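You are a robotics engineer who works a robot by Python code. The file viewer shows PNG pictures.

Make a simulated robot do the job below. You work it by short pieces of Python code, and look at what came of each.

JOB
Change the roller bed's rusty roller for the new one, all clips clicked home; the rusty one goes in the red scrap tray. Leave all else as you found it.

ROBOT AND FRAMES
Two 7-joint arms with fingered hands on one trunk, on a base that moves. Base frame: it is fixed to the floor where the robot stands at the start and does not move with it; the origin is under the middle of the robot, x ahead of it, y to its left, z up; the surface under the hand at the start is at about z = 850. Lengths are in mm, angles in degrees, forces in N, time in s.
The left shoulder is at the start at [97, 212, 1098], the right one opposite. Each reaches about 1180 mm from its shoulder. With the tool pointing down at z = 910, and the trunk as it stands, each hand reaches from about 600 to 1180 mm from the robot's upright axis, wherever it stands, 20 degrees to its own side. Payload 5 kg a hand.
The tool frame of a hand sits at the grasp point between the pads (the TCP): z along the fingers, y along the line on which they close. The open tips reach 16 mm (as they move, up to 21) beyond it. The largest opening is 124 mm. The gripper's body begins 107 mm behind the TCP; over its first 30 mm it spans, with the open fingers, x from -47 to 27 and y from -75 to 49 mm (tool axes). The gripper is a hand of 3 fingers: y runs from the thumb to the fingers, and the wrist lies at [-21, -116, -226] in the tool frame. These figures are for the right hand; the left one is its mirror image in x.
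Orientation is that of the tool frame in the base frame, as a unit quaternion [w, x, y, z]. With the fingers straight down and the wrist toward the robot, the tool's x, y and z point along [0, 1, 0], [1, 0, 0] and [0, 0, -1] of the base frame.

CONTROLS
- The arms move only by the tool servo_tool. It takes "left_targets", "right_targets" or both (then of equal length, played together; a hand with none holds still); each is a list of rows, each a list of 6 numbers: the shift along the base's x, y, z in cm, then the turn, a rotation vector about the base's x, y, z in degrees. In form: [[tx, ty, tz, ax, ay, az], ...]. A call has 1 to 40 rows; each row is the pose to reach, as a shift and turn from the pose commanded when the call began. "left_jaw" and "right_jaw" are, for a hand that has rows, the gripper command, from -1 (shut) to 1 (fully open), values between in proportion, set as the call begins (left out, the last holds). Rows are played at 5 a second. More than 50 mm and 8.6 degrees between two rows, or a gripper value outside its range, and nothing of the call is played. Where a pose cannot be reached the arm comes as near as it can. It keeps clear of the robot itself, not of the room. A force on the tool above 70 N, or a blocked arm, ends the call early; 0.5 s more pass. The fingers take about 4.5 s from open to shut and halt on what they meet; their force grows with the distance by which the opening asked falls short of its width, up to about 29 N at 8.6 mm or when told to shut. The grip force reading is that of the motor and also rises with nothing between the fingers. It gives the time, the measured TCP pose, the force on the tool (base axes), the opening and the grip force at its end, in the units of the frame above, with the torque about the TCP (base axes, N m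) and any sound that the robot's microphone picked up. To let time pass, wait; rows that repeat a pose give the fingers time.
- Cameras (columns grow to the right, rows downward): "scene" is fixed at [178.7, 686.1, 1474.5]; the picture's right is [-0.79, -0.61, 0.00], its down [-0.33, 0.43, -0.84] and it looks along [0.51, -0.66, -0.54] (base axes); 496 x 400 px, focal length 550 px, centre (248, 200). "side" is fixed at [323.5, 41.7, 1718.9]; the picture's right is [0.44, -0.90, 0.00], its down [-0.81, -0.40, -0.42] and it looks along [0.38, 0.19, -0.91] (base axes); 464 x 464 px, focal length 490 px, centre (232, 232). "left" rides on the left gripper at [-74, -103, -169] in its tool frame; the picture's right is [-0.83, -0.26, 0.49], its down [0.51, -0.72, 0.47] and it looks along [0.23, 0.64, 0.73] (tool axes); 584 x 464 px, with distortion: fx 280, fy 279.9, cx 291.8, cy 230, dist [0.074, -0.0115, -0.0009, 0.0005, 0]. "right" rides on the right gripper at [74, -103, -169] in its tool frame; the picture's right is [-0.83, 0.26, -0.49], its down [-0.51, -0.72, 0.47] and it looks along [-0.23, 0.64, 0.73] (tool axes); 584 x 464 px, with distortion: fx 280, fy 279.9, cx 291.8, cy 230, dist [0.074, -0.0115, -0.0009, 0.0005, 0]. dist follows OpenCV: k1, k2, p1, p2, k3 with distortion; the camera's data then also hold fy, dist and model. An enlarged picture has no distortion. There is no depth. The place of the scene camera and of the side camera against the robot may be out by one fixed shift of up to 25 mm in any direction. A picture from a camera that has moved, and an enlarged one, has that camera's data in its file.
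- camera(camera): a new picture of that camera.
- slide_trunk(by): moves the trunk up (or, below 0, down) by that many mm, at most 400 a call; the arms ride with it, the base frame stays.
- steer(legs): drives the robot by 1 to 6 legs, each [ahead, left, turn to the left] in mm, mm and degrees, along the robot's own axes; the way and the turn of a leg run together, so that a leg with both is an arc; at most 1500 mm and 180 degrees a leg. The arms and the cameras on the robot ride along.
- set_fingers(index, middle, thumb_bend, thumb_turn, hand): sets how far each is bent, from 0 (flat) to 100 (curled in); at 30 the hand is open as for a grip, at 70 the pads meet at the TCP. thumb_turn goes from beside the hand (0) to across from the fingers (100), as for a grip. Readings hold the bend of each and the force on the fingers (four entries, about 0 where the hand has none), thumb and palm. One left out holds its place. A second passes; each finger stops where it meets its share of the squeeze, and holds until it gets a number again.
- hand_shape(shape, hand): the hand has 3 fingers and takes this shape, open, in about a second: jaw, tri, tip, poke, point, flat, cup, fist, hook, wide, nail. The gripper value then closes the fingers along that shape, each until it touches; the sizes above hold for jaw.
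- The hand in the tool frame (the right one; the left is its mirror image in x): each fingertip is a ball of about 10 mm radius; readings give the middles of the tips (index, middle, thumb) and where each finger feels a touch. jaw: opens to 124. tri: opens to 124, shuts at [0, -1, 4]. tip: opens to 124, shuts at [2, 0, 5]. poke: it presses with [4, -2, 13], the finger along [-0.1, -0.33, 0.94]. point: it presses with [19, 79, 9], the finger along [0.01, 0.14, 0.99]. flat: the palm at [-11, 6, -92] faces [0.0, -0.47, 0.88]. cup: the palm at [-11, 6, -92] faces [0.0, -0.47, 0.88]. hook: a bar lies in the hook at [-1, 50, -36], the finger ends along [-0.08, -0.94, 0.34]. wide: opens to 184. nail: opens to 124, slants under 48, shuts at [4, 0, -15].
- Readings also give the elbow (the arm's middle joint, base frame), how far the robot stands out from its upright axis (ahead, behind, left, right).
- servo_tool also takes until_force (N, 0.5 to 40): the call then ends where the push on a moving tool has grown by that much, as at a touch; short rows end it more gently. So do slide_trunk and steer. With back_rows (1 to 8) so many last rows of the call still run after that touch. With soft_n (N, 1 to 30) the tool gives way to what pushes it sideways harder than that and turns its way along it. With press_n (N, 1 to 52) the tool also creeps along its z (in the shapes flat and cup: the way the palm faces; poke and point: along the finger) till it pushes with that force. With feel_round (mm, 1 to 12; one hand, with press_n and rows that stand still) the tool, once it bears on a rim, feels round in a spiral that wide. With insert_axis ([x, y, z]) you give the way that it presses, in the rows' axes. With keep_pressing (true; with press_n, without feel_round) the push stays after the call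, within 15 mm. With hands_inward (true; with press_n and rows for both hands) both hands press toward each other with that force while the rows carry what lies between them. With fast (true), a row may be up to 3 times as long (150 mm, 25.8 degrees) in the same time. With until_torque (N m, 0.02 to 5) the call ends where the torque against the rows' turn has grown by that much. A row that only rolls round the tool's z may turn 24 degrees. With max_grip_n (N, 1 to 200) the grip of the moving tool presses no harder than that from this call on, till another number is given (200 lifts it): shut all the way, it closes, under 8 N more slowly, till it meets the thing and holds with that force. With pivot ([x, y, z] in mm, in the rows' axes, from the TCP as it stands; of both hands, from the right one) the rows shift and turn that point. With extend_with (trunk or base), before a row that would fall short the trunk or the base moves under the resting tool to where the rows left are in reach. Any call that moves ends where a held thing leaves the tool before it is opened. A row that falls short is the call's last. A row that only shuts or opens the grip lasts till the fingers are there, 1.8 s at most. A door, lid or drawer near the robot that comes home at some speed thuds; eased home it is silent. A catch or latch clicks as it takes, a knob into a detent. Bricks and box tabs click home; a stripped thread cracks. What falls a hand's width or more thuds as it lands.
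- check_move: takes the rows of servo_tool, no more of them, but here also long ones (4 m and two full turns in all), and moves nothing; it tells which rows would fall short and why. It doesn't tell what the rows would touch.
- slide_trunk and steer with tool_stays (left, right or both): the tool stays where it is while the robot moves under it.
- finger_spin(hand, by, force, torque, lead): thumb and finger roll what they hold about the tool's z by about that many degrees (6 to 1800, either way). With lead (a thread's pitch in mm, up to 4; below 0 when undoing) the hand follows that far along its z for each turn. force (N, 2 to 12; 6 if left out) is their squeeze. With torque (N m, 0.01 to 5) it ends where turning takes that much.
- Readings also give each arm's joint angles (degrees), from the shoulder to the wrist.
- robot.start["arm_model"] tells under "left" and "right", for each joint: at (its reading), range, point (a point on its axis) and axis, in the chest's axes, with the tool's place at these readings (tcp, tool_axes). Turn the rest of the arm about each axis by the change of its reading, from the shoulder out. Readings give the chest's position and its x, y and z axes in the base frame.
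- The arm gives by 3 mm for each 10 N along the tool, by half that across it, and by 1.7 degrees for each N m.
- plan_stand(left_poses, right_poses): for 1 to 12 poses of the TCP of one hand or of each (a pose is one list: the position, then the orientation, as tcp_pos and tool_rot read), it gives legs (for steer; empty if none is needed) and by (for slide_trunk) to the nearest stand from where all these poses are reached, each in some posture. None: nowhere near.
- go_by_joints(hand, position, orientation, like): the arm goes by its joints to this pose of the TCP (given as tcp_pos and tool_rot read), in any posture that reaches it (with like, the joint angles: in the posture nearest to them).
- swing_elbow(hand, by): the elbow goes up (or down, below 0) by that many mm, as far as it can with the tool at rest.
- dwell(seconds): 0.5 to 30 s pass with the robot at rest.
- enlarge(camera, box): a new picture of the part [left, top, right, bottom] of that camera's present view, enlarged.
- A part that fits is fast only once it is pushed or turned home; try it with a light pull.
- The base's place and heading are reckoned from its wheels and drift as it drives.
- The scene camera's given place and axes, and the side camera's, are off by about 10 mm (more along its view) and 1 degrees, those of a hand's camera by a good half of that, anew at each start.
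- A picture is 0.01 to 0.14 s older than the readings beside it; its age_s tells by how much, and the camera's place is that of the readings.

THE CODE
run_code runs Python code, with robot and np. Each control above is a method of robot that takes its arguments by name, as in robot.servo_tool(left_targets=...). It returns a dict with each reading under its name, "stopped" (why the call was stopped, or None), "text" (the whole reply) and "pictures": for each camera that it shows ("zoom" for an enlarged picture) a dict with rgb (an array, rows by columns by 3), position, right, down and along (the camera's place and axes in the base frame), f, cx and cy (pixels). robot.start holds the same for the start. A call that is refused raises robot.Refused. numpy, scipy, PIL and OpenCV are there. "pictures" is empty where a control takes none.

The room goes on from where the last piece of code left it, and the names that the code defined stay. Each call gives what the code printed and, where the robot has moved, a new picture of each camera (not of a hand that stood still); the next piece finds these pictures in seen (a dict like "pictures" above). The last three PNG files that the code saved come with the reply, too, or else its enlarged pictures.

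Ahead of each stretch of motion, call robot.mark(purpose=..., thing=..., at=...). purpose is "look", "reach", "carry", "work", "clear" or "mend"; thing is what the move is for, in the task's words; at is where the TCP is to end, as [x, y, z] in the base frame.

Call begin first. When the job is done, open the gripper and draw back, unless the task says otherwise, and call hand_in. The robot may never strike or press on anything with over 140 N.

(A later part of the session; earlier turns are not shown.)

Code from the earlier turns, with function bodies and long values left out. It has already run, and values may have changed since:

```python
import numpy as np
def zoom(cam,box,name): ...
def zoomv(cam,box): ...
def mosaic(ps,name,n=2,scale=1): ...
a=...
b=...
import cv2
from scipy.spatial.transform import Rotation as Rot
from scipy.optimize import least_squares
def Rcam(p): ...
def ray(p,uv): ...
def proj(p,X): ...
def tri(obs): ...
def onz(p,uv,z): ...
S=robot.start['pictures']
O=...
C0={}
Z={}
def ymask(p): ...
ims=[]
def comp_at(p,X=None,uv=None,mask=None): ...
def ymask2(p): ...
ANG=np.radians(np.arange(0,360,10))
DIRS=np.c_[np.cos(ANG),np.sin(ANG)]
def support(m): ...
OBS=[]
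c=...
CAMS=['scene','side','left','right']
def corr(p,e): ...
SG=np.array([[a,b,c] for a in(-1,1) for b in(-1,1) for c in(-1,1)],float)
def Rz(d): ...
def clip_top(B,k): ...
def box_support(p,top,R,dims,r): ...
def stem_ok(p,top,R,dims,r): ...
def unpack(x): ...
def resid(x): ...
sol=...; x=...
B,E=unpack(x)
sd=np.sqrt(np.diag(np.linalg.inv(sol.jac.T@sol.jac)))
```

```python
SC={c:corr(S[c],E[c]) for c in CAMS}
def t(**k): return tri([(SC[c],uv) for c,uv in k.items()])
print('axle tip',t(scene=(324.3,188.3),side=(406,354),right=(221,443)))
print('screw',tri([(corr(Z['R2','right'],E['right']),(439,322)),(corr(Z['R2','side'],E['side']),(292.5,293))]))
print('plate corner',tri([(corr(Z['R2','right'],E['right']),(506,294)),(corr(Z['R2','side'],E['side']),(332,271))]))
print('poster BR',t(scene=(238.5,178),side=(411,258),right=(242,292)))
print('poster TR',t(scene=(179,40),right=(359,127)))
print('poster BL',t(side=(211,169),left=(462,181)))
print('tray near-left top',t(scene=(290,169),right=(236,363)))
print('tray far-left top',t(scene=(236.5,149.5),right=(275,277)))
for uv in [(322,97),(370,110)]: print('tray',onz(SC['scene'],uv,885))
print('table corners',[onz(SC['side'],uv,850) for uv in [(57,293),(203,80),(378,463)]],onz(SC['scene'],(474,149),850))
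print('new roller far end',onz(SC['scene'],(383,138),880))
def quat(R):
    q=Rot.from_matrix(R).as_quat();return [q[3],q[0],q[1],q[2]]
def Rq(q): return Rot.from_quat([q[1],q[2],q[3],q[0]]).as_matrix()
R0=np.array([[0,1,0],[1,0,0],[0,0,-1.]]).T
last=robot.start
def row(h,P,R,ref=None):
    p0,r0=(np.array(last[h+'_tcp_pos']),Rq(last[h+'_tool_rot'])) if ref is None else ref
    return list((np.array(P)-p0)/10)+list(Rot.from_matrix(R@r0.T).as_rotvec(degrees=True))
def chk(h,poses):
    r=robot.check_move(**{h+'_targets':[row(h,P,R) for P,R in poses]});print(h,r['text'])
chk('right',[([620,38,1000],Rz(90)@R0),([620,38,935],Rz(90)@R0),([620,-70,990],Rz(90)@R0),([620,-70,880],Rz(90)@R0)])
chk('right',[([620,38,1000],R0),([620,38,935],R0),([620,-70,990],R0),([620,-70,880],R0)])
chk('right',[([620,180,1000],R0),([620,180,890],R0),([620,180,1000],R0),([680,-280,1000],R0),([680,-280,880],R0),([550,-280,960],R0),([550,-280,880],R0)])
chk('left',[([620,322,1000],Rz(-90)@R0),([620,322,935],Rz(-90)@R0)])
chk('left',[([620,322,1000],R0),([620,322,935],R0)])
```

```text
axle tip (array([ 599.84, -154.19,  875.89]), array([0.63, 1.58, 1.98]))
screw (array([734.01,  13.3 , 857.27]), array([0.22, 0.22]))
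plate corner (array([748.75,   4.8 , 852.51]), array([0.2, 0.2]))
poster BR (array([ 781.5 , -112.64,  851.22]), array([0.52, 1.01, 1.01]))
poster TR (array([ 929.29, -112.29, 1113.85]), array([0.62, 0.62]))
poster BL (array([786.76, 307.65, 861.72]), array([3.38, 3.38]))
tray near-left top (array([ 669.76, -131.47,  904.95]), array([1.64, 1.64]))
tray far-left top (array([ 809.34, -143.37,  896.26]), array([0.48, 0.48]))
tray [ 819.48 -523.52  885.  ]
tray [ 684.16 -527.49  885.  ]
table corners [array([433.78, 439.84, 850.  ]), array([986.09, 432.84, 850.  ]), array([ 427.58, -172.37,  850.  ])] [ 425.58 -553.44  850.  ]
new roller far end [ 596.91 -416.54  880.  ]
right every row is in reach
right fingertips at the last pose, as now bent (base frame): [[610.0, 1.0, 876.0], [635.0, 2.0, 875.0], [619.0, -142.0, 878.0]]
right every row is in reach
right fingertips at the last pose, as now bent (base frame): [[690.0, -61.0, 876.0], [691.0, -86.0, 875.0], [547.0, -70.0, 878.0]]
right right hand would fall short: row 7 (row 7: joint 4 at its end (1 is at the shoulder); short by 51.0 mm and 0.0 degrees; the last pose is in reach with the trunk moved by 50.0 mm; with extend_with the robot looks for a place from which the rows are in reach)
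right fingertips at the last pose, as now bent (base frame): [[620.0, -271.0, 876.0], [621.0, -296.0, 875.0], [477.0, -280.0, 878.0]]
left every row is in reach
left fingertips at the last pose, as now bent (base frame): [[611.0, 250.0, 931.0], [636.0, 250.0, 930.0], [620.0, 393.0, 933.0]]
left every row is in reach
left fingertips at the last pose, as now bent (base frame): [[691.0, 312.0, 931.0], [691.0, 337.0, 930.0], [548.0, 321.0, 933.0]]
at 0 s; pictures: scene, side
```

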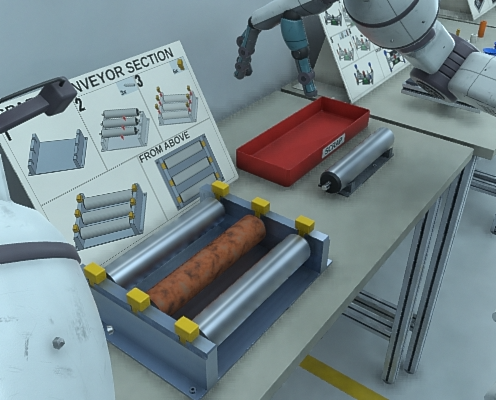

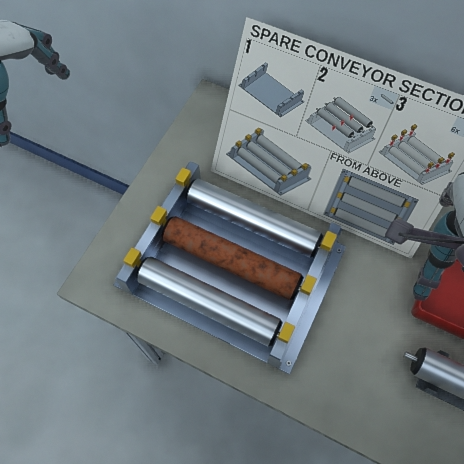

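```python
CMD={h:(np.array(robot.start[h+'_tcp_pos'],float),R0.copy()) for h in('left','right')}
def meas(h): return np.array(last[h+'_tcp_pos'],float),Rq(last[h+'_tool_rot'])
def show(r,hs=('left','right')):
    print('t',r.get('t'),'stopped:',r['stopped'])
    for l in r['text'].split('\n'):
        if not any(l.startswith(s) for s in('left_','right_','t:','trunk travel','robot x','stands out','chest')): print('  >',l)
    for h in hs:
        if h+'_tcp_pos' in r:
            print(' ',h,'pos',r[h+'_tcp_pos'],'cmd',CMD[h][0],'rot',Rot.from_matrix(Rq(r[h+'_tool_rot'])@R0.T).as_euler('ZYX',degrees=True),'F',r[h+'_force'],'T',r[h+'_torque'])
            print('    w',r[h+'_gripper_width'],'gf',r[h+'_finger_force'],'ff',r[h+'_finger forces'],'tips',r[h+'_fingertips'],'bend',r[h+'_bend'])
            for k in r:
                if k.startswith(h+'_') and k not in robot.start: print('    ',k,r[k])
def path(h,way,n,ease=True,rnd=0):
    p0,r0=CMD[h];P=[p0]+[np.array(w[0],float) for w in way];Rs=[r0]
    for w in way: Rs.append(Rs[-1] if len(w)<2 or w[1] is None else w[1])
    V=np.array([np.r_[p-p0,Rot.from_matrix(R@r0.T).as_rotvec(degrees=True)] for p,R in zip(P,Rs)])
    d=np.diff(V,axis=0);L=np.r_[0,np.cumsum(np.maximum(np.linalg.norm(d[:,:3],axis=1),np.linalg.norm(d[:,3:],axis=1)*5)+1e-6)]
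    u=np.arange(1,n+1)/n
    if ease:
        a=0.3;v=1/(1-a);u=np.where(u<a,v*u*u/(2*a),np.where(u>1-a,1-v*(1-u)**2/(2*a),v*(u-a/2)))
    out=[]
    for s in u*L[-1]:
        w=max(0,min(rnd,s,L[-1]-s));ss=np.linspace(s-w,s+w,21)
        out.append([np.interp(ss,L,V[:,j]).mean() for j in range(6)])
    out=np.array(out);out[:,:3]/=10
    return out.tolist(),(P[-1],Rs[-1])
LOG=[]
def move(n,left=None,right=None,ease=True,rnd=0,hold=0,dry=False,quiet=False,**kw):
    global last
    args={};ends={}
    for h,w in(('left',left),('right',right)):
        if w is not None:
            rows,ends[h]=path(h,w,n,ease,rnd);args[h+'_targets']=rows+[rows[-1]]*hold
    if dry:
        for k,v in args.items():
            d=np.diff(np.vstack([np.zeros(6),v]),axis=0);print(k,'max step',np.linalg.norm(d[:,:3],axis=1).max()*10,np.linalg.norm(d[:,3:],axis=1).max())
        print(robot.check_move(**args)['text']);return
    r=robot.servo_tool(**args,**kw);last=r;LOG.append(r)
    for h in ends:
        CMD[h]=ends[h]
        if r['stopped'] or 'press_n' in kw or 'soft_n' in kw: CMD[h]=(meas(h)[0],ends[h][1])
    if not quiet: show(r,list(ends))
    return r
def jaw(w): return float(np.clip(w/124*2-1,-1,1))
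RL=Rz(-90.3)@R0;RR=Rz(89.7)@R0
move(17,left=[([620,324,1000],RL)],right=[([620,36,1000],RR)],dry=True)
robot.mark(purpose='reach',thing='clips of the rusty roller',at=[620,38,936])
last=robot.hand_shape(shape='tip',hand='right');last=robot.hand_shape(shape='tip',hand='left');show(last)
r=move(17,left=[([620,324,1000],RL)],right=[([620,36,1000],RR)],left_jaw=jaw(44),right_jaw=jaw(44))
print(r['text'])
```

```text
left_targets max step 19.36365131274502 7.588235294117666
right_targets max step 14.935518018054246 7.537815126050425
every row is in reach
left fingertips at the last pose, as now bent (base frame): [[611.0, 252.0, 996.0], [636.0, 252.0, 995.0], [620.0, 395.0, 998.0]]
right fingertips at the last pose, as now bent (base frame): [[611.0, 107.0, 996.0], [636.0, 108.0, 995.0], [619.0, -36.0, 998.0]]
t 1.8 stopped: None
  left pos [634.0, 527.8, 1106.6] cmd [ 634.1  527.8 1106.6] rot [ 0.   -0.08 -0.08] F [0.4, -0.5, -0.6] T [0.0, 0.04, 0.03]
    w 119.2 gf 0.1 ff [0.1, 0.1, 0.1, 0.0, 0.0, 0.0] tips [[-0.6, 66.5, 3.6], [13.5, -3.9, -50.8], [-0.1, -71.4, 2.0]] bend [32.0, 90.0, 30.0, 97.0]
  right pos [687.4, -96.9, 1096.8] cmd [ 687.5  -96.9 1096.8] rot [0. 0. 0.] F [-0.2, -0.2, -0.4] T [-0.02, 0.0, -0.02]
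    w 119.2 gf 0.1 ff [0.0, 0.0, 0.0, 0.0, 0.0, 0.0] tips [[1.7, 66.6, 3.9], [-12.6, -3.2, -57.5], [0.1, -71.4, 1.1]] bend [32.0, 93.0, 30.0, 97.0]
t 5.7 stopped: None
  > left joints allow a turn about the tool's z of: [130.0, -210.0]
  > right joints allow a turn about the tool's z of: [190.0, -160.0]
  left pos [621.2, 322.3, 1000.5] cmd [ 620.  324. 1000.] rot [-90.11  -0.    -0.11] F [0.5, 0.3, 1.4] T [0.0, -0.01, 0.0]
    w 43.9 gf 0.1 ff [0.0, 0.0, 0.0, 0.1, 0.0, 0.1] tips [[-1.2, 32.8, 4.7], [12.7, -4.2, -56.9], [-0.8, -32.8, 4.5]] bend [55.0, 93.0, 56.0, 100.0]
  right pos [617.6, 36.2, 999.2] cmd [ 620.   36. 1000.] rot [89.54  0.11 -0.23] F [-0.4, -0.1, -0.5] T [0.04, 0.03, -0.02]
    w 45.0 gf 0.2 ff [0.0, 0.1, 0.1, 0.0, 0.0, 0.1] tips [[1.8, 32.1, 4.9], [-12.9, -4.6, -57.3], [0.5, -33.0, 2.8]] bend [55.0, 93.0, 56.0, 100.0]
t: 5.7
left_tcp_pos: [621.2, 322.3, 1000.5]
left_tool_rot: [0.0, 1.0, -0.001, -0.001]
left_force: [0.5, 0.3, 1.4]
left_torque: [0.0, -0.01, 0.0]
left_gripper_width: 43.9
left_finger_force: 0.1
left_shape: tip
left_bend: [55.0, 93.0, 56.0, 100.0]
left_finger forces: [0.0, 0.0, 0.0, 0.1, 0.0, 0.1]
left_fingertips: [[-1.2, 32.8, 4.7], [12.7, -4.2, -56.9], [-0.8, -32.8, 4.5]]
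left_joint angles: [88.8, 58.6, -23.8, 107.1, 110.5, -101.8, -42.6]
left_elbow: [326.1, 613.1, 968.2]
right_tcp_pos: [617.6, 36.2, 999.2]
right_tool_rot: [0.002, 0.004, 1.0, -0.001]
right_force: [-0.4, -0.1, -0.5]
right_torque: [0.04, 0.03, -0.02]
right_gripper_width: 45.0
right_finger_force: 0.2
right_shape: tip
right_bend: [55.0, 93.0, 56.0, 100.0]
right_finger forces: [0.0, 0.1, 0.1, 0.0, 0.0, 0.1]
right_fingertips: [[1.8, 32.1, 4.9], [-12.9, -4.6, -57.3], [0.5, -33.0, 2.8]]
right_joint angles: [108.6, 31.2, -52.3, 112.4, 94.8, -85.6, -12.2]
right_elbow: [508.0, -436.7, 992.9]
left joints allow a turn about the tool's z of: [130.0, -210.0]
right joints allow a turn about the tool's z of: [190.0, -160.0]
trunk travel left (down, up): [-287.0, 276.0]
robot x, y, heading: [-0.1, -0.7, 0.0]
stands out: [702.0, 296.0, 707.0, 526.0]
chest position: [79.7, 0.9, 1110.6]
chest axes: [[0.8134, 0.0, -0.5816], [0.0, 1.0, 0.0], [0.5816, 0.0, 0.8134]]
at 6 s; pictures: scene, right, left, side
```

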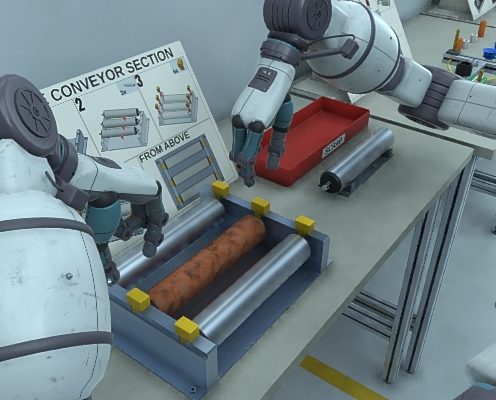

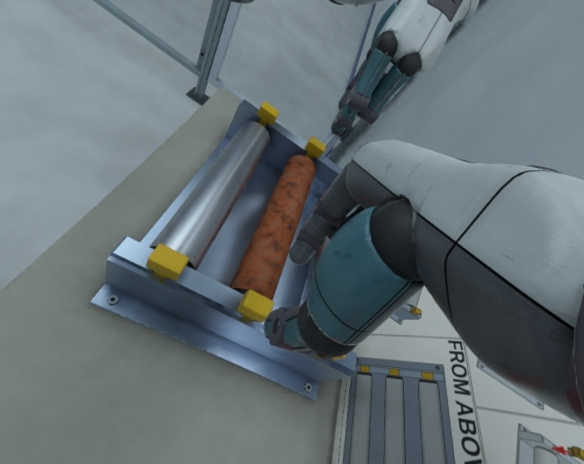

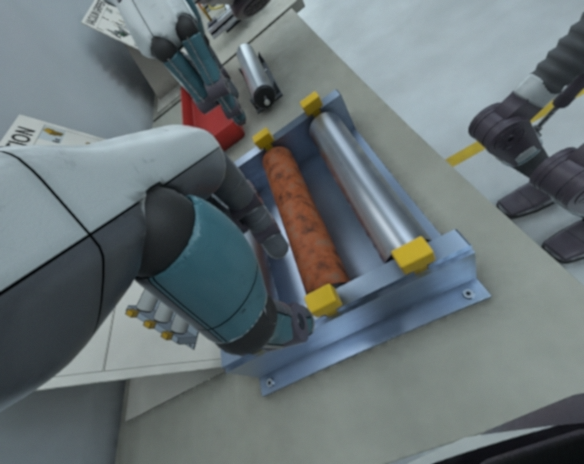

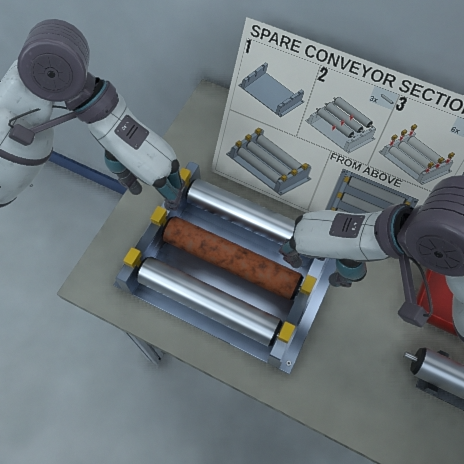

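```python
def strip(p): return {a:b for a,b in p.items() if a!='rgb'}
def zoom_at(c,X,h=48,full=None):
    p=corr(full or seen[c],E[c]);uv=proj(p,X)[0];H,W=S[c]['rgb'].shape[:2];hv=h*H/W
    x0=min(max(uv[0]-h,0),W-2*h);y0=min(max(uv[1]-hv,0),H-2*hv)
    return zoomv(c,[int(x0),int(y0),int(x0+2*h),int(y0+2*hv)])
def draw_box(im,p,top,R,dims,col=(255,0,255)):
    P=top+(SG*np.array(dims)/2-[0,0,dims[2]/2])@R.T;uv=proj(p,P)-.5
    for i in range(8):
        for j in range(i):
            if np.abs(SG[i]-SG[j]).sum()==2: cv2.line(im,tuple((uv[i]*16).astype(int).tolist()),tuple((uv[j]*16).astype(int).tolist()),col,1,cv2.LINE_AA,4)
def add_obs(k,c,h=48,tag=0):
    X=clip_top(B,k)-[0,0,8];p=zoom_at(c,X,h);m=comp_at(corr(p,E[c]),X,mask=ymask2(p));s,ok=support(m)
    o=dict(k=k,c=c,p=strip(p),s=s,ok=ok,tag=tag)
    im=p['rgb'].copy();cs,_=cv2.findContours(m,cv2.RETR_EXTERNAL,cv2.CHAIN_APPROX_NONE);cv2.drawContours(im,cs,-1,(0,255,255),1)
    draw_box(im,corr(p,E[c]),clip_top(B,k),Rz(B[3]),B[6:9])
    return o,{'rgb':im}
rr=robot.camera(camera='right');print(rr['text'])
print(strip(seen['right']),strip(last['pictures']['right']) if last['pictures'] else None)
new=[add_obs(k,c,tag=1) for c in('left','right') for k in('L0','L1','R0','R1')]
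mosaic([n[1] for n in new[:4]],'a.png');mosaic([n[1] for n in new[4:]],'b.png')
```

```text
taken
{'position': array([ 542.1,  -64.2, 1167.8]), 'right': array([0.83, 0.26, 0.49]), 'down': array([ 0.5 , -0.73, -0.47]), 'along': array([ 0.24,  0.64, -0.73]), 'f': 280.0, 'cx': 291.8, 'cy': 230.0, 'fy': 279.9, 'dist': array([ 0.07, -0.01, -0.  ,  0.  ,  0.  ]), 'model': 'radial', 'age_s': 0.124} None
at 6 s; pictures: a.png, b.png
```

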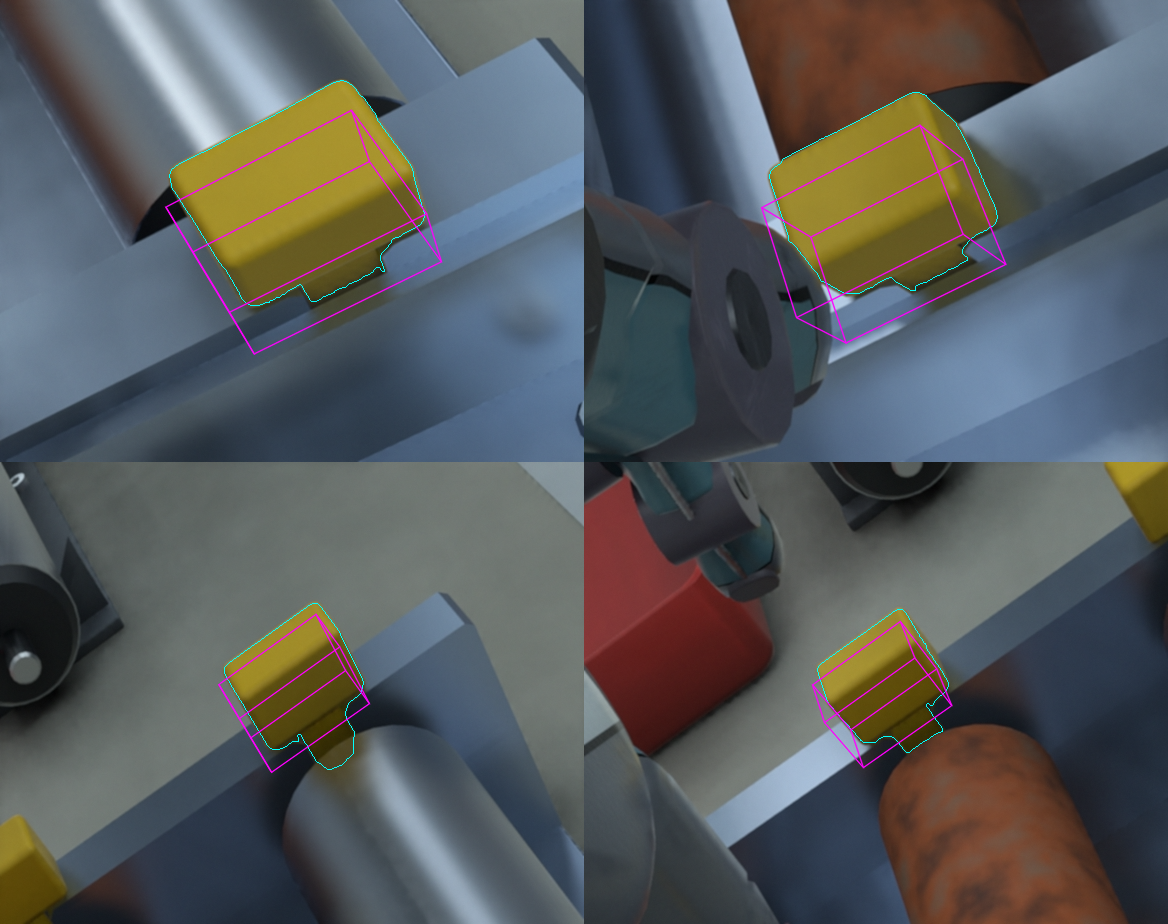

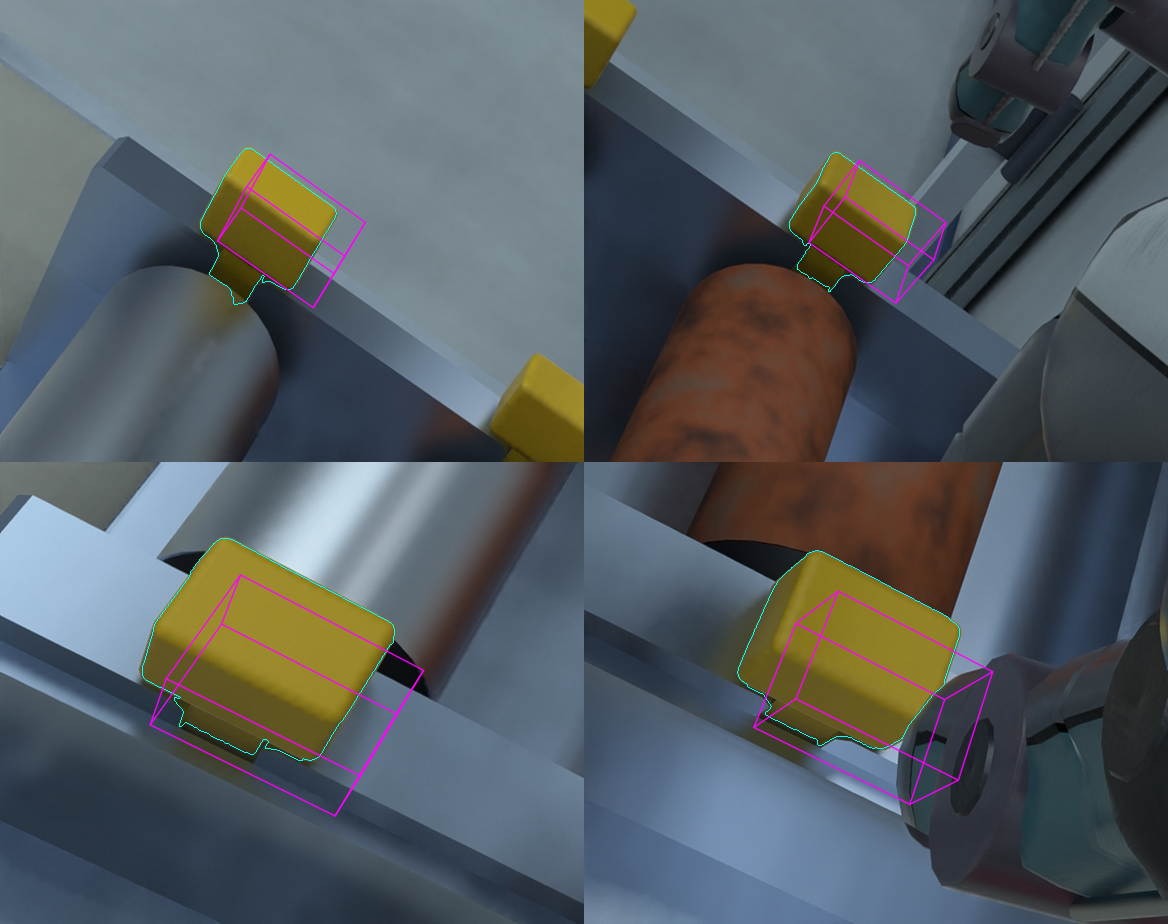

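```python
OBS+= [n[0] for n in new]
def refit():
    global x,B,E,TE
    tags=sorted({(o['c'],o.get('tag',0)) for o in OBS if o['c'] in('left','right')})
    def res2(y):
        B,E=unpack(y);out=[];TE={t:y[34+6*i:40+6*i] for i,t in enumerate(tags)}
        for o in OBS:
            p=corr(o['p'],E[o['c']]+TE.get((o['c'],o.get('tag',0)),0))
            out.append((box_support(p,clip_top(B,o['k']),Rz(B[3]),B[6:9],B[9])-o['s'])[o['use']]/o.get('sig',2.0))
        for c in CAMS:
            sg=[15,15,15,.8,.8,.8] if c in('scene','side') else [3.5,3.5,4.5,.4,.4,.4]
            out.append(E[c]/sg)
        for t_ in tags: out.append(TE[t_]/[.3,.3,.3,.06,.06,.06])
        out.append([(B[9]-2)/.5]);return np.concatenate(out)
    y=np.r_[x,np.zeros(6*len(tags))]
    for o in OBS: o['use']=o['ok']&stem_ok(corr(o['p'],E[o['c']]),clip_top(B,o['k']),Rz(B[3]),B[6:9],B[9])
    sol=least_squares(res2,y,loss='soft_l1',f_scale=2);y=sol.x;x=y[:34];B,E=unpack(x)
    TE={t:y[34+6*i:40+6*i] for i,t in enumerate(tags)}
    sd=np.sqrt(np.diag(np.linalg.inv(sol.jac.T@sol.jac)))
    print(B,'\n',sd[:10]);print(E);print(sd[22:34]);print(TE)
    for o in OBS:
        p=corr(o['p'],E[o['c']]+TE.get((o['c'],o.get('tag',0)),0));r=(box_support(p,clip_top(B,o['k']),Rz(B[3]),B[6:9],B[9])-o['s'])[o['use']]
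        print(o['k'],o['c'],o.get('tag',0),len(r),r.mean().round(2),r.std().round(2),end=' | ')
refit()
print();print(clip_top(B,'L1'),clip_top(B,'R1'))
a=[zoom_at('left',meas('right')[0]+[0,0,15],50),zoom_at('right',meas('left')[0]+[0,0,15],50),zoom_at('scene',meas('right')[0]+[0,0,-10],60),zoom_at('scene',meas('left')[0]+[0,0,-10],70)]
for p,c,h in zip(a,['left','right','scene','scene'],['right','left','right','left']):
    P,R=meas(h);q=corr(p,E[c]);p['rgb']=p['rgb'].copy()
    for tp in last[h+'_fingertips']:
        X=P+R@tp;uv=proj(q,X)[0];rad=10*q['f']/((X-q['position'])@q['along'])
        cv2.circle(p['rgb'],(int(uv[0]),int(uv[1])),int(rad),(255,0,255),1)
mosaic(a,'a.png')
```

```text
[615.6  178.86 941.23  -0.48  87.68 282.98  27.66  17.85  17.01   2.  ] 
 [0.36 0.39 3.2  0.08 0.14 0.46 0.12 0.16 0.41 0.19]
{'scene': array([ 4.41,  6.13, 19.29, -0.88,  1.66,  0.18]), 'side': array([10.52,  3.91, 19.63, -0.31, -0.13,  0.26]), 'left': array([ 0.02,  3.73, -1.59, -0.56,  0.3 ,  0.05]), 'right': array([  2.01,   3.85, -11.49,   0.49,   0.54,   0.42])}
[1.66 1.59 2.37 0.09 0.11 0.09 1.67 1.61 2.4  0.1  0.12 0.09]
{('left', 0): array([-0.03,  0.06,  0.1 , -0.01, -0.02,  0.02]), ('left', 1): array([ 0.03, -0.04, -0.1 , -0.  ,  0.03, -0.01]), ('right', 0): array([-0.19,  0.2 ,  0.48, -0.02, -0.01, -0.04]), ('right', 1): array([ 0.21, -0.17, -0.55,  0.03,  0.02,  0.05])}
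L0 scene 0 21 -0.08 0.84 | L0 side 0 25 0.14 0.56 | L1 scene 0 21 -0.28 0.72 | L1 side 0 25 0.29 0.33 | L1 left 0 26 -0.15 0.7 | L2 scene 0 21 0.11 0.57 | L2 side 0 23 0.26 0.27 | L2 left 0 24 -0.3 0.49 | R0 scene 0 22 0.22 0.19 | R0 side 0 35 0.82 0.46 | R1 scene 0 22 0.32 0.31 | R1 side 0 19 0.39 0.28 | R1 right 0 31 -0.46 1.19 | R2 scene 0 21 -0.28 0.65 | R2 side 0 18 -0.24 0.29 | R2 right 0 27 -0.44 0.61 | L0 left 1 26 -0.08 0.67 | L1 left 1 25 0.24 1.83 | R0 left 1 23 0.07 0.29 | R1 left 1 22 0.23 0.82 | L0 right 1 23 0.07 0.36 | L1 right 1 22 0.17 0.78 | R0 right 1 26 0.09 0.8 | R1 right 1 25 0.55 2.5 | 
[616.78 320.34 941.23] [614.43  37.37 941.23]
at 6 s; pictures: a.png
```

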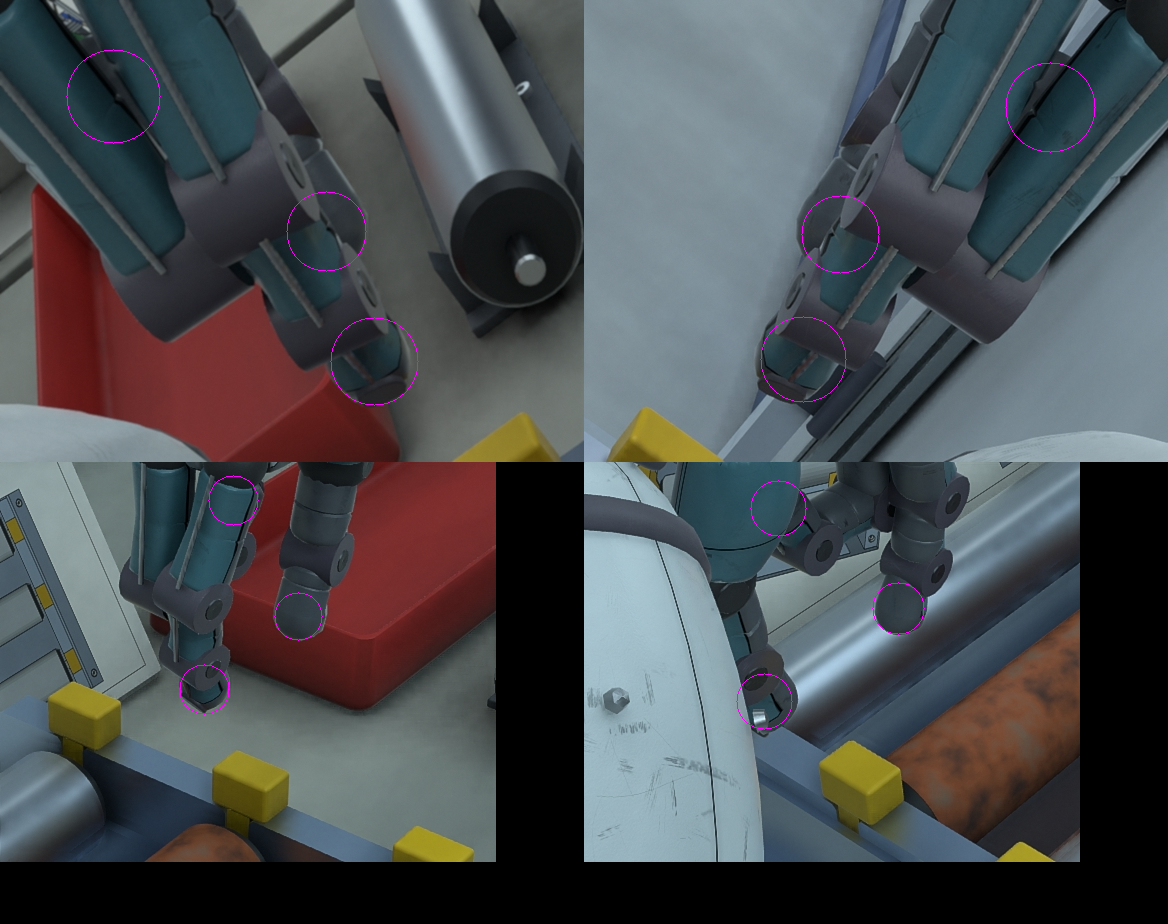

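```python
def tips_overlay(p,c,h):
    P,R=meas(h);q=corr(p,E[c]);p['rgb']=p['rgb'].copy()
    for tp in last[h+'_fingertips']:
        X=P+R@tp;uv=proj(q,X)[0];rad=10*q['f']/((X-q['position'])@q['along'])
        cv2.circle(p['rgb'],(int(uv[0]),int(uv[1])),int(rad),(255,0,255),1)
    return p
a=[]
for h in('left','right'):
    P,R=meas(h);a.append(tips_overlay(zoom_at(h,P+R@last[h+'_fingertips'][0],45),h,h))
for h in('left','right'):
    P,R=meas(h);a.append(tips_overlay(zoom_at('side',P,42),'side',h))
mosaic(a,'a.png')
```

```text
at 6 s; pictures: a.png
```

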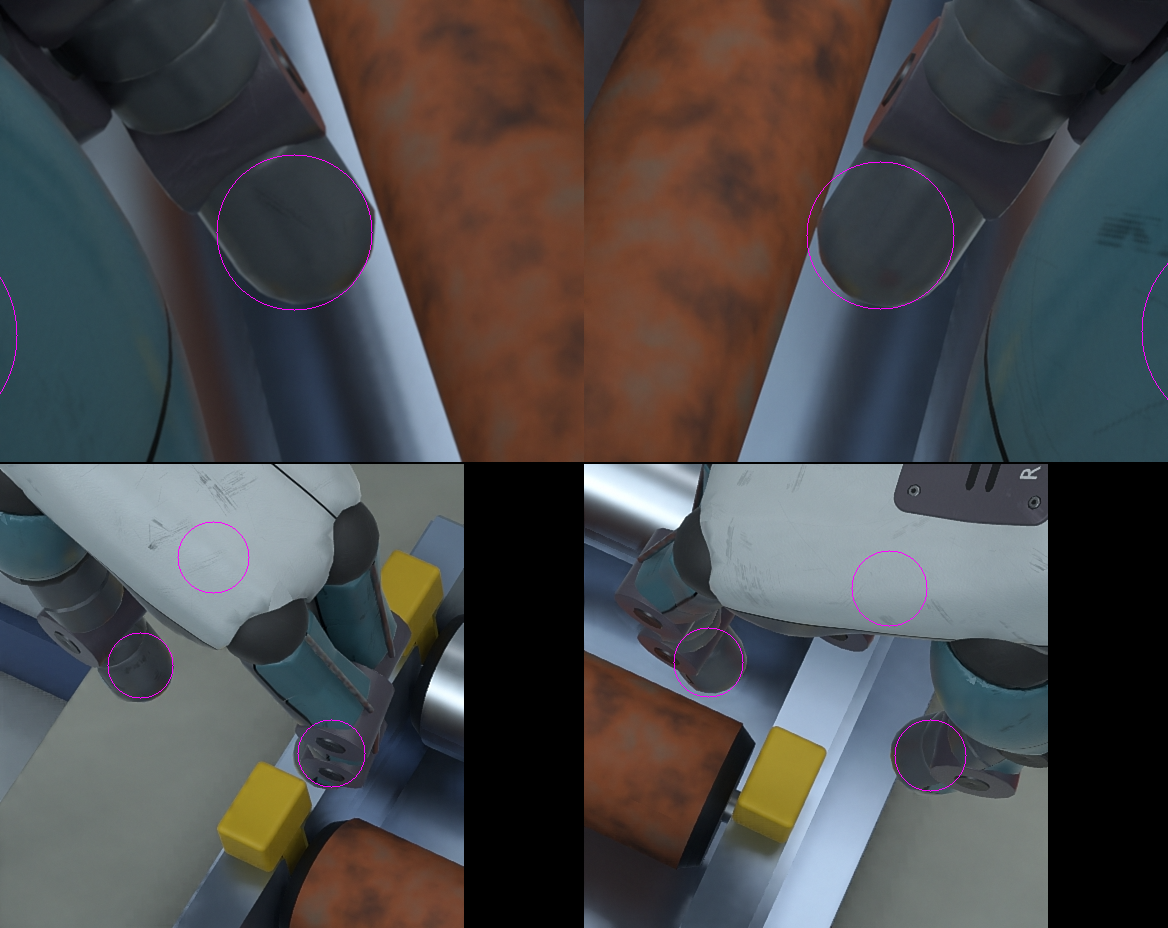

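```python
RB=Rz(B[3]);CB=np.array([B[0],B[1],0])
def bed(u,v,z): return CB+RB@np.array([u,v,z],float)
def tobed(X): return RB.T@(np.array(X)-CB)
def rmask(p):
    im=cv2.GaussianBlur(p['rgb'].astype(float),(0,0),0.8);r,g,b=im[...,0],im[...,1],im[...,2]
    m=((r>1.12*b)&(r>1.15*g)).astype(np.uint8);return cv2.morphologyEx(m,cv2.MORPH_CLOSE,np.ones((9,9),np.uint8))
def poly(im,p,P,col=(255,0,255),closed=False):
    uv=proj(p,np.array(P))-.5;cv2.polylines(im,[np.clip(uv*16,-1e6,1e6).astype(np.int32)],closed,col,1,cv2.LINE_AA,4)
def draw_roller(im,p,c,ax,RP,col=(255,0,255)):
    ax=np.array(ax)/np.linalg.norm(ax);e1=np.cross(ax,[0,0,1]);e1/=np.linalg.norm(e1);e2=np.cross(e1,ax);th=np.linspace(0,2*np.pi,48)
    circ=np.outer(np.cos(th),e1)+np.outer(np.sin(th),e2)
    for s in(-1,1):
        for l,r in[(RP['lt'],RP['r']),(RP['lc'],RP['rc']),(RP['la'],RP['ra'])]: poly(im,p,c+s*l*ax+r*circ,col)
    v=p['position']-c;v=v-ax*(v@ax);D=np.linalg.norm(v);v/=D;w=np.cross(ax,v)
    for s in(-1,1):
        r=RP['r'];n=v*r/D+s*w*np.sqrt(1-(r/D)**2);poly(im,p,[c+r*n+l*ax for l in np.linspace(-RP['lt'],RP['lt'],12)],col)
        r=RP['ra']
        for e in(-1,1): poly(im,p,[c+r*s*w+e*l*ax for l in(RP['lc'],RP['la'])],col)
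RP=dict(r=25,lt=123,lc=128,rc=20,la=148,ra=5)
def draw_bed(im,p,zt=923,col=(0,255,0)):
    for s in(-1,1):
        poly(im,p,[bed(-125,s*132.5,zt),bed(125,s*132.5,zt),bed(125,s*150.5,zt),bed(-125,s*150.5,zt)],col,True)
V=[('side',bed(0,-135,905),39),('side',bed(0,135,905),39),('scene',bed(0,-125,905),41),('scene',bed(0,125,905),41),('left',bed(-20,-120,905),48),('right',bed(-20,120,905),48),('left',bed(-20,135,915),60),('right',bed(-20,-135,915),60)]
ZB=[(c,zoom_at(c,X,h)) for c,X,h in V]
def ov():
    a=[]
    for c,p in ZB:
        im=p['rgb'].copy();q=corr(p,E[c]+TE.get((c,1),0));draw_roller(im,q,bed(0,0,ZA),RB[:,1],RP);draw_bed(im,q);a.append({'rgb':im})
    mosaic(a[:4],'a.png');mosaic(a[4:],'b.png')
ZA=895;ov()
```

```text
at 6 s; pictures: a.png, b.png
```

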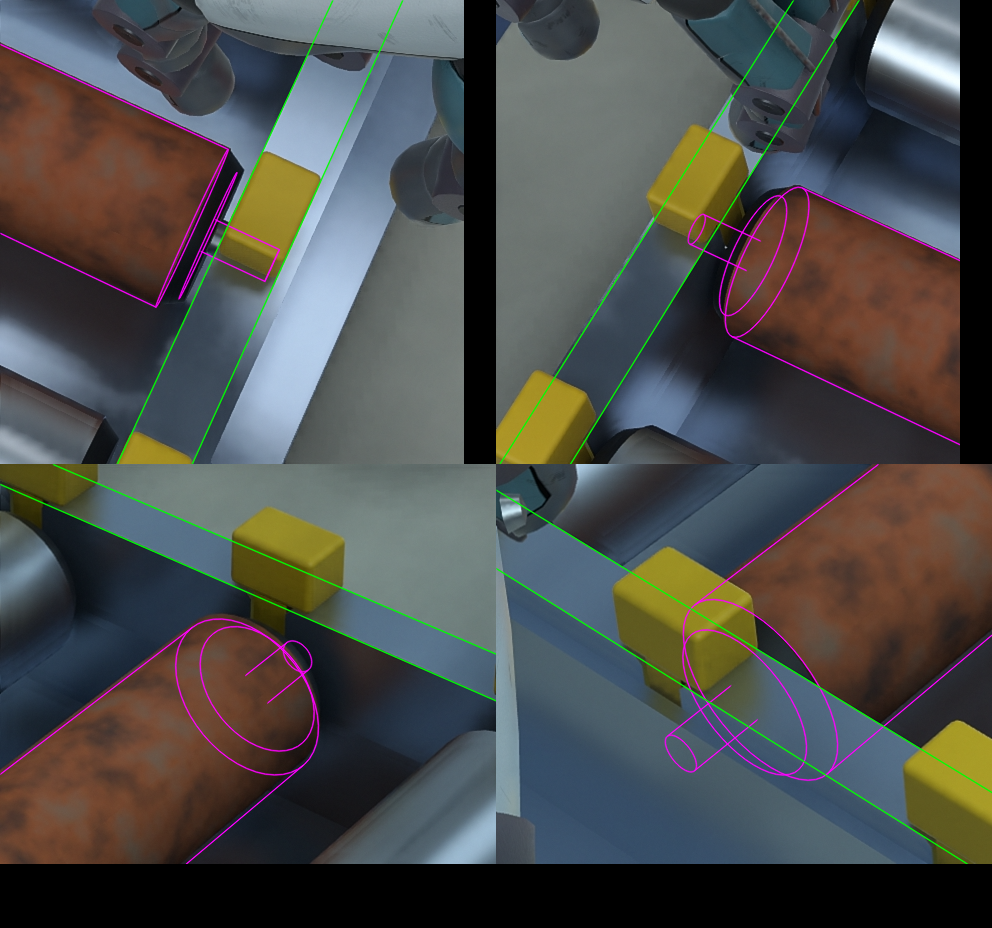

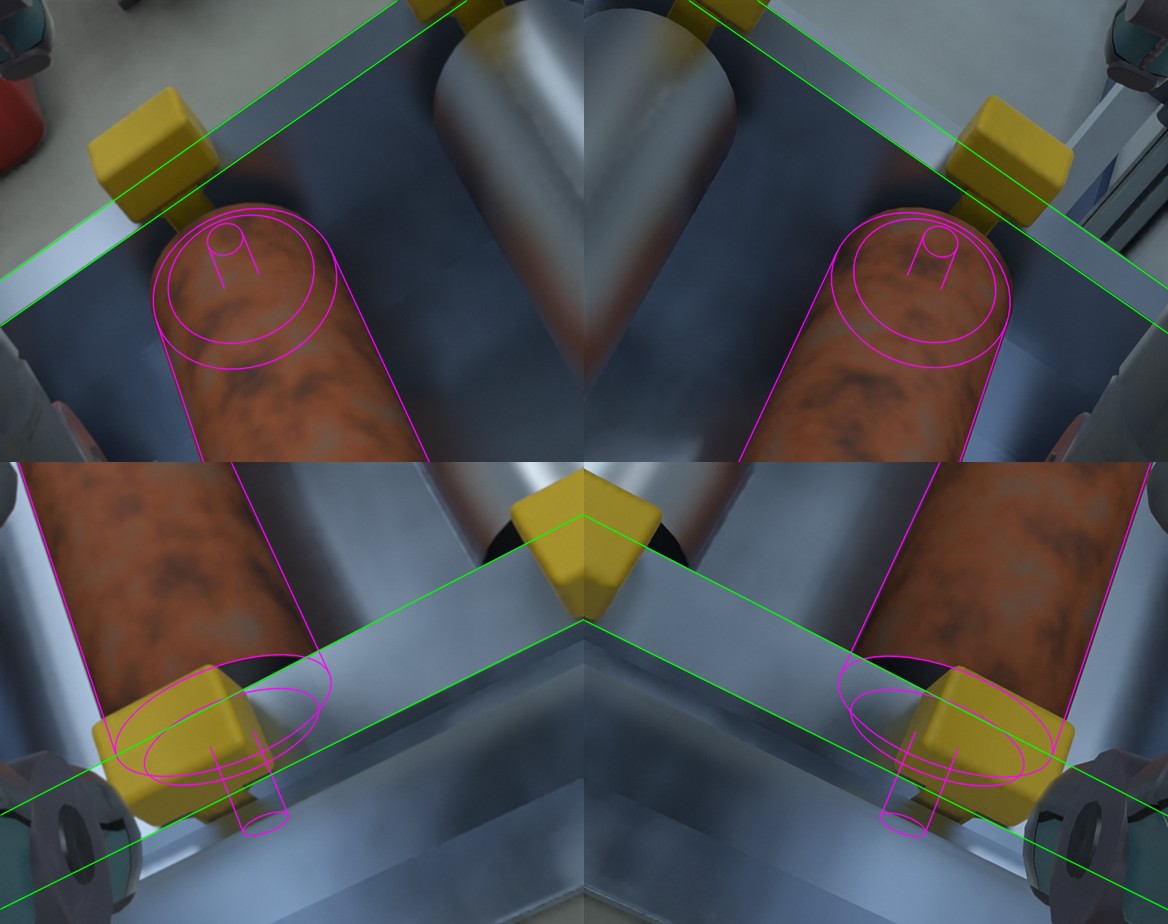

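```python
ZA=896;RP.update(lt=124,lc=130)
RL=Rz(-90.5)@R0;RR=Rz(89.6)@R0
GL=clip_top(B,'L1')+[1,0,-2.7];GR=clip_top(B,'R1')+[1.1,0.2,-3.2]
def off(h): return CMD[h][0]-meas(h)[0]
print(GL,GR)
r=move(8,left=[(GL+off('left')+[0,0,1.5],RL)],right=[(GR+off('right')+[0,0,1.5],RR)],until_force=5)
```

```text
[617.78 320.34 938.53] [615.53  37.57 938.03]
t 8.7 stopped: None
  > left joints allow a turn about the tool's z of: [130.0, -210.0]
  > right joints allow a turn about the tool's z of: [190.0, -160.0]
  left pos [615.6, 321.0, 939.4] cmd [616.58 322.04 939.53] rot [-90.57  -0.    -0.23] F [0.1, -0.4, 0.0] T [0.0, -0.02, 0.0]
    w 43.9 gf 0.1 ff [0.1, 0.0, 0.1, 0.1, 0.1, 0.0] tips [[-1.2, 32.8, 4.7], [12.7, -4.2, -56.9], [-0.8, -32.8, 4.5]] bend [55.0, 93.0, 56.0, 100.0]
  right pos [617.8, 38.2, 940.5] cmd [617.93  37.37 940.33] rot [89.54  0.11 -0.23] F [-0.1, -0.5, 0.4] T [0.01, -0.02, -0.01]
    w 45.0 gf 0.0 ff [0.1, 0.0, 0.1, 0.1, 0.1, 0.0] tips [[1.8, 32.1, 4.9], [-12.9, -4.6, -57.3], [0.5, -33.0, 2.8]] bend [55.0, 93.0, 56.0, 100.0]
at 9 s; pictures: scene, right, left, side
```

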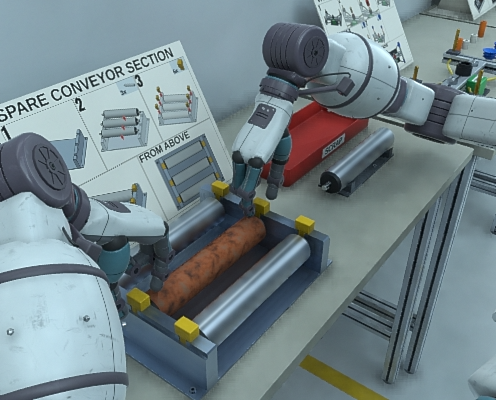

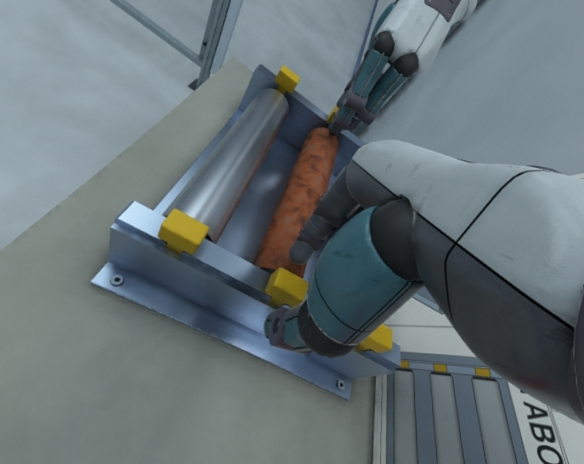

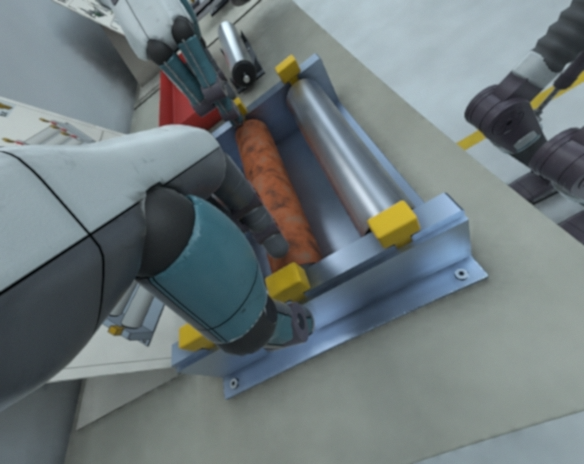

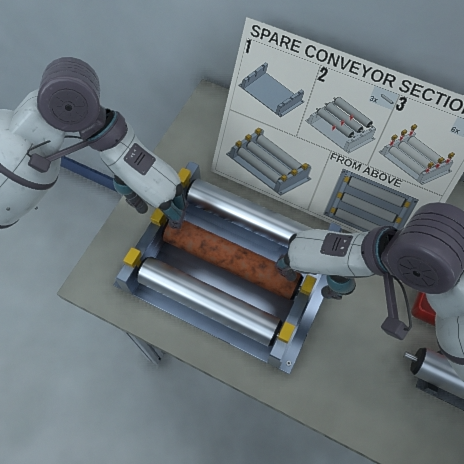

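```python
new=[add_obs('L0','left',tag=2),add_obs('R0','left',tag=2),add_obs('L0','right',tag=2),add_obs('R0','right',tag=2)]
mosaic([n[1] for n in new],'a.png')
OBS+=[n[0] for n in new];refit()
a=[]
for h,k in(('left','L1'),('right','R1')):
    p=tips_overlay(zoom_at(h,clip_top(B,k)-[0,0,8],80),h,h);draw_box(p['rgb'],corr(p,E[h]),clip_top(B,k),Rz(B[3]),B[6:9]);a.append(p)
for h,k in(('left','L1'),('right','R1')):
    a.append(tips_overlay(zoom_at('scene',clip_top(B,k),45),'scene',h))
mosaic(a,'b.png')
```

```text
[616.09 178.98 940.87  -0.43  87.73 282.98  27.67  17.85  17.09   1.99] 
 [0.35 0.36 3.16 0.08 0.12 0.42 0.1  0.14 0.36 0.16]
{'scene': array([ 4.85,  6.24, 19.47, -0.88,  1.6 ,  0.17]), 'side': array([10.22,  4.02, 19.99, -0.28, -0.11,  0.21]), 'left': array([ 0.21,  3.84, -1.66, -0.54,  0.22,  0.01]), 'right': array([  1.88,   3.22, -10.93,   0.45,   0.53,   0.38])}
[1.64 1.56 2.34 0.08 0.1  0.08 1.64 1.57 2.36 0.08 0.11 0.09]
{('left', 0): array([-0.02,  0.09,  0.17, -0.02, -0.02,  0.02]), ('left', 1): array([-0.04,  0.09,  0.09, -0.06,  0.05,  0.01]), ('left', 2): array([ 0.06, -0.16, -0.28,  0.07, -0.02, -0.04]), ('right', 0): array([-0.16,  0.18,  0.49, -0.01, -0.01, -0.05]), ('right', 1): array([ 0.54,  0.45, -0.91,  0.01,  0.06,  0.  ]), ('right', 2): array([-0.26, -0.98,  0.09,  0.  , -0.03,  0.06])}
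L0 scene 0 21 -0.08 0.83 | L0 side 0 25 0.16 0.56 | L1 scene 0 21 -0.27 0.73 | L1 side 0 25 0.3 0.34 | L1 left 0 26 -0.14 0.71 | L2 scene 0 21 0.11 0.58 | L2 side 0 23 0.27 0.27 | L2 left 0 24 -0.37 0.49 | R0 scene 0 22 0.23 0.16 | R0 side 0 36 0.86 0.45 | R1 scene 0 22 0.33 0.31 | R1 side 0 19 0.41 0.3 | R1 right 0 31 -0.5 1.18 | R2 scene 0 21 -0.28 0.66 | R2 side 0 18 -0.25 0.34 | R2 right 0 27 -0.38 0.62 | L0 left 1 26 -0.02 0.71 | L1 left 1 24 0.27 1.86 | R0 left 1 23 0.05 0.29 | R1 left 1 22 0.09 0.87 | L0 right 1 23 0.3 0.41 | L1 right 1 22 0.16 0.82 | R0 right 1 26 0.01 0.72 | R1 right 1 24 0.41 2.58 | L0 left 2 26 0.05 0.54 | R0 left 2 22 0.21 0.25 | L0 right 2 22 -0.11 0.36 | R0 right 2 26 -0.04 0.49 |
at 9 s; pictures: a.png, b.png
```

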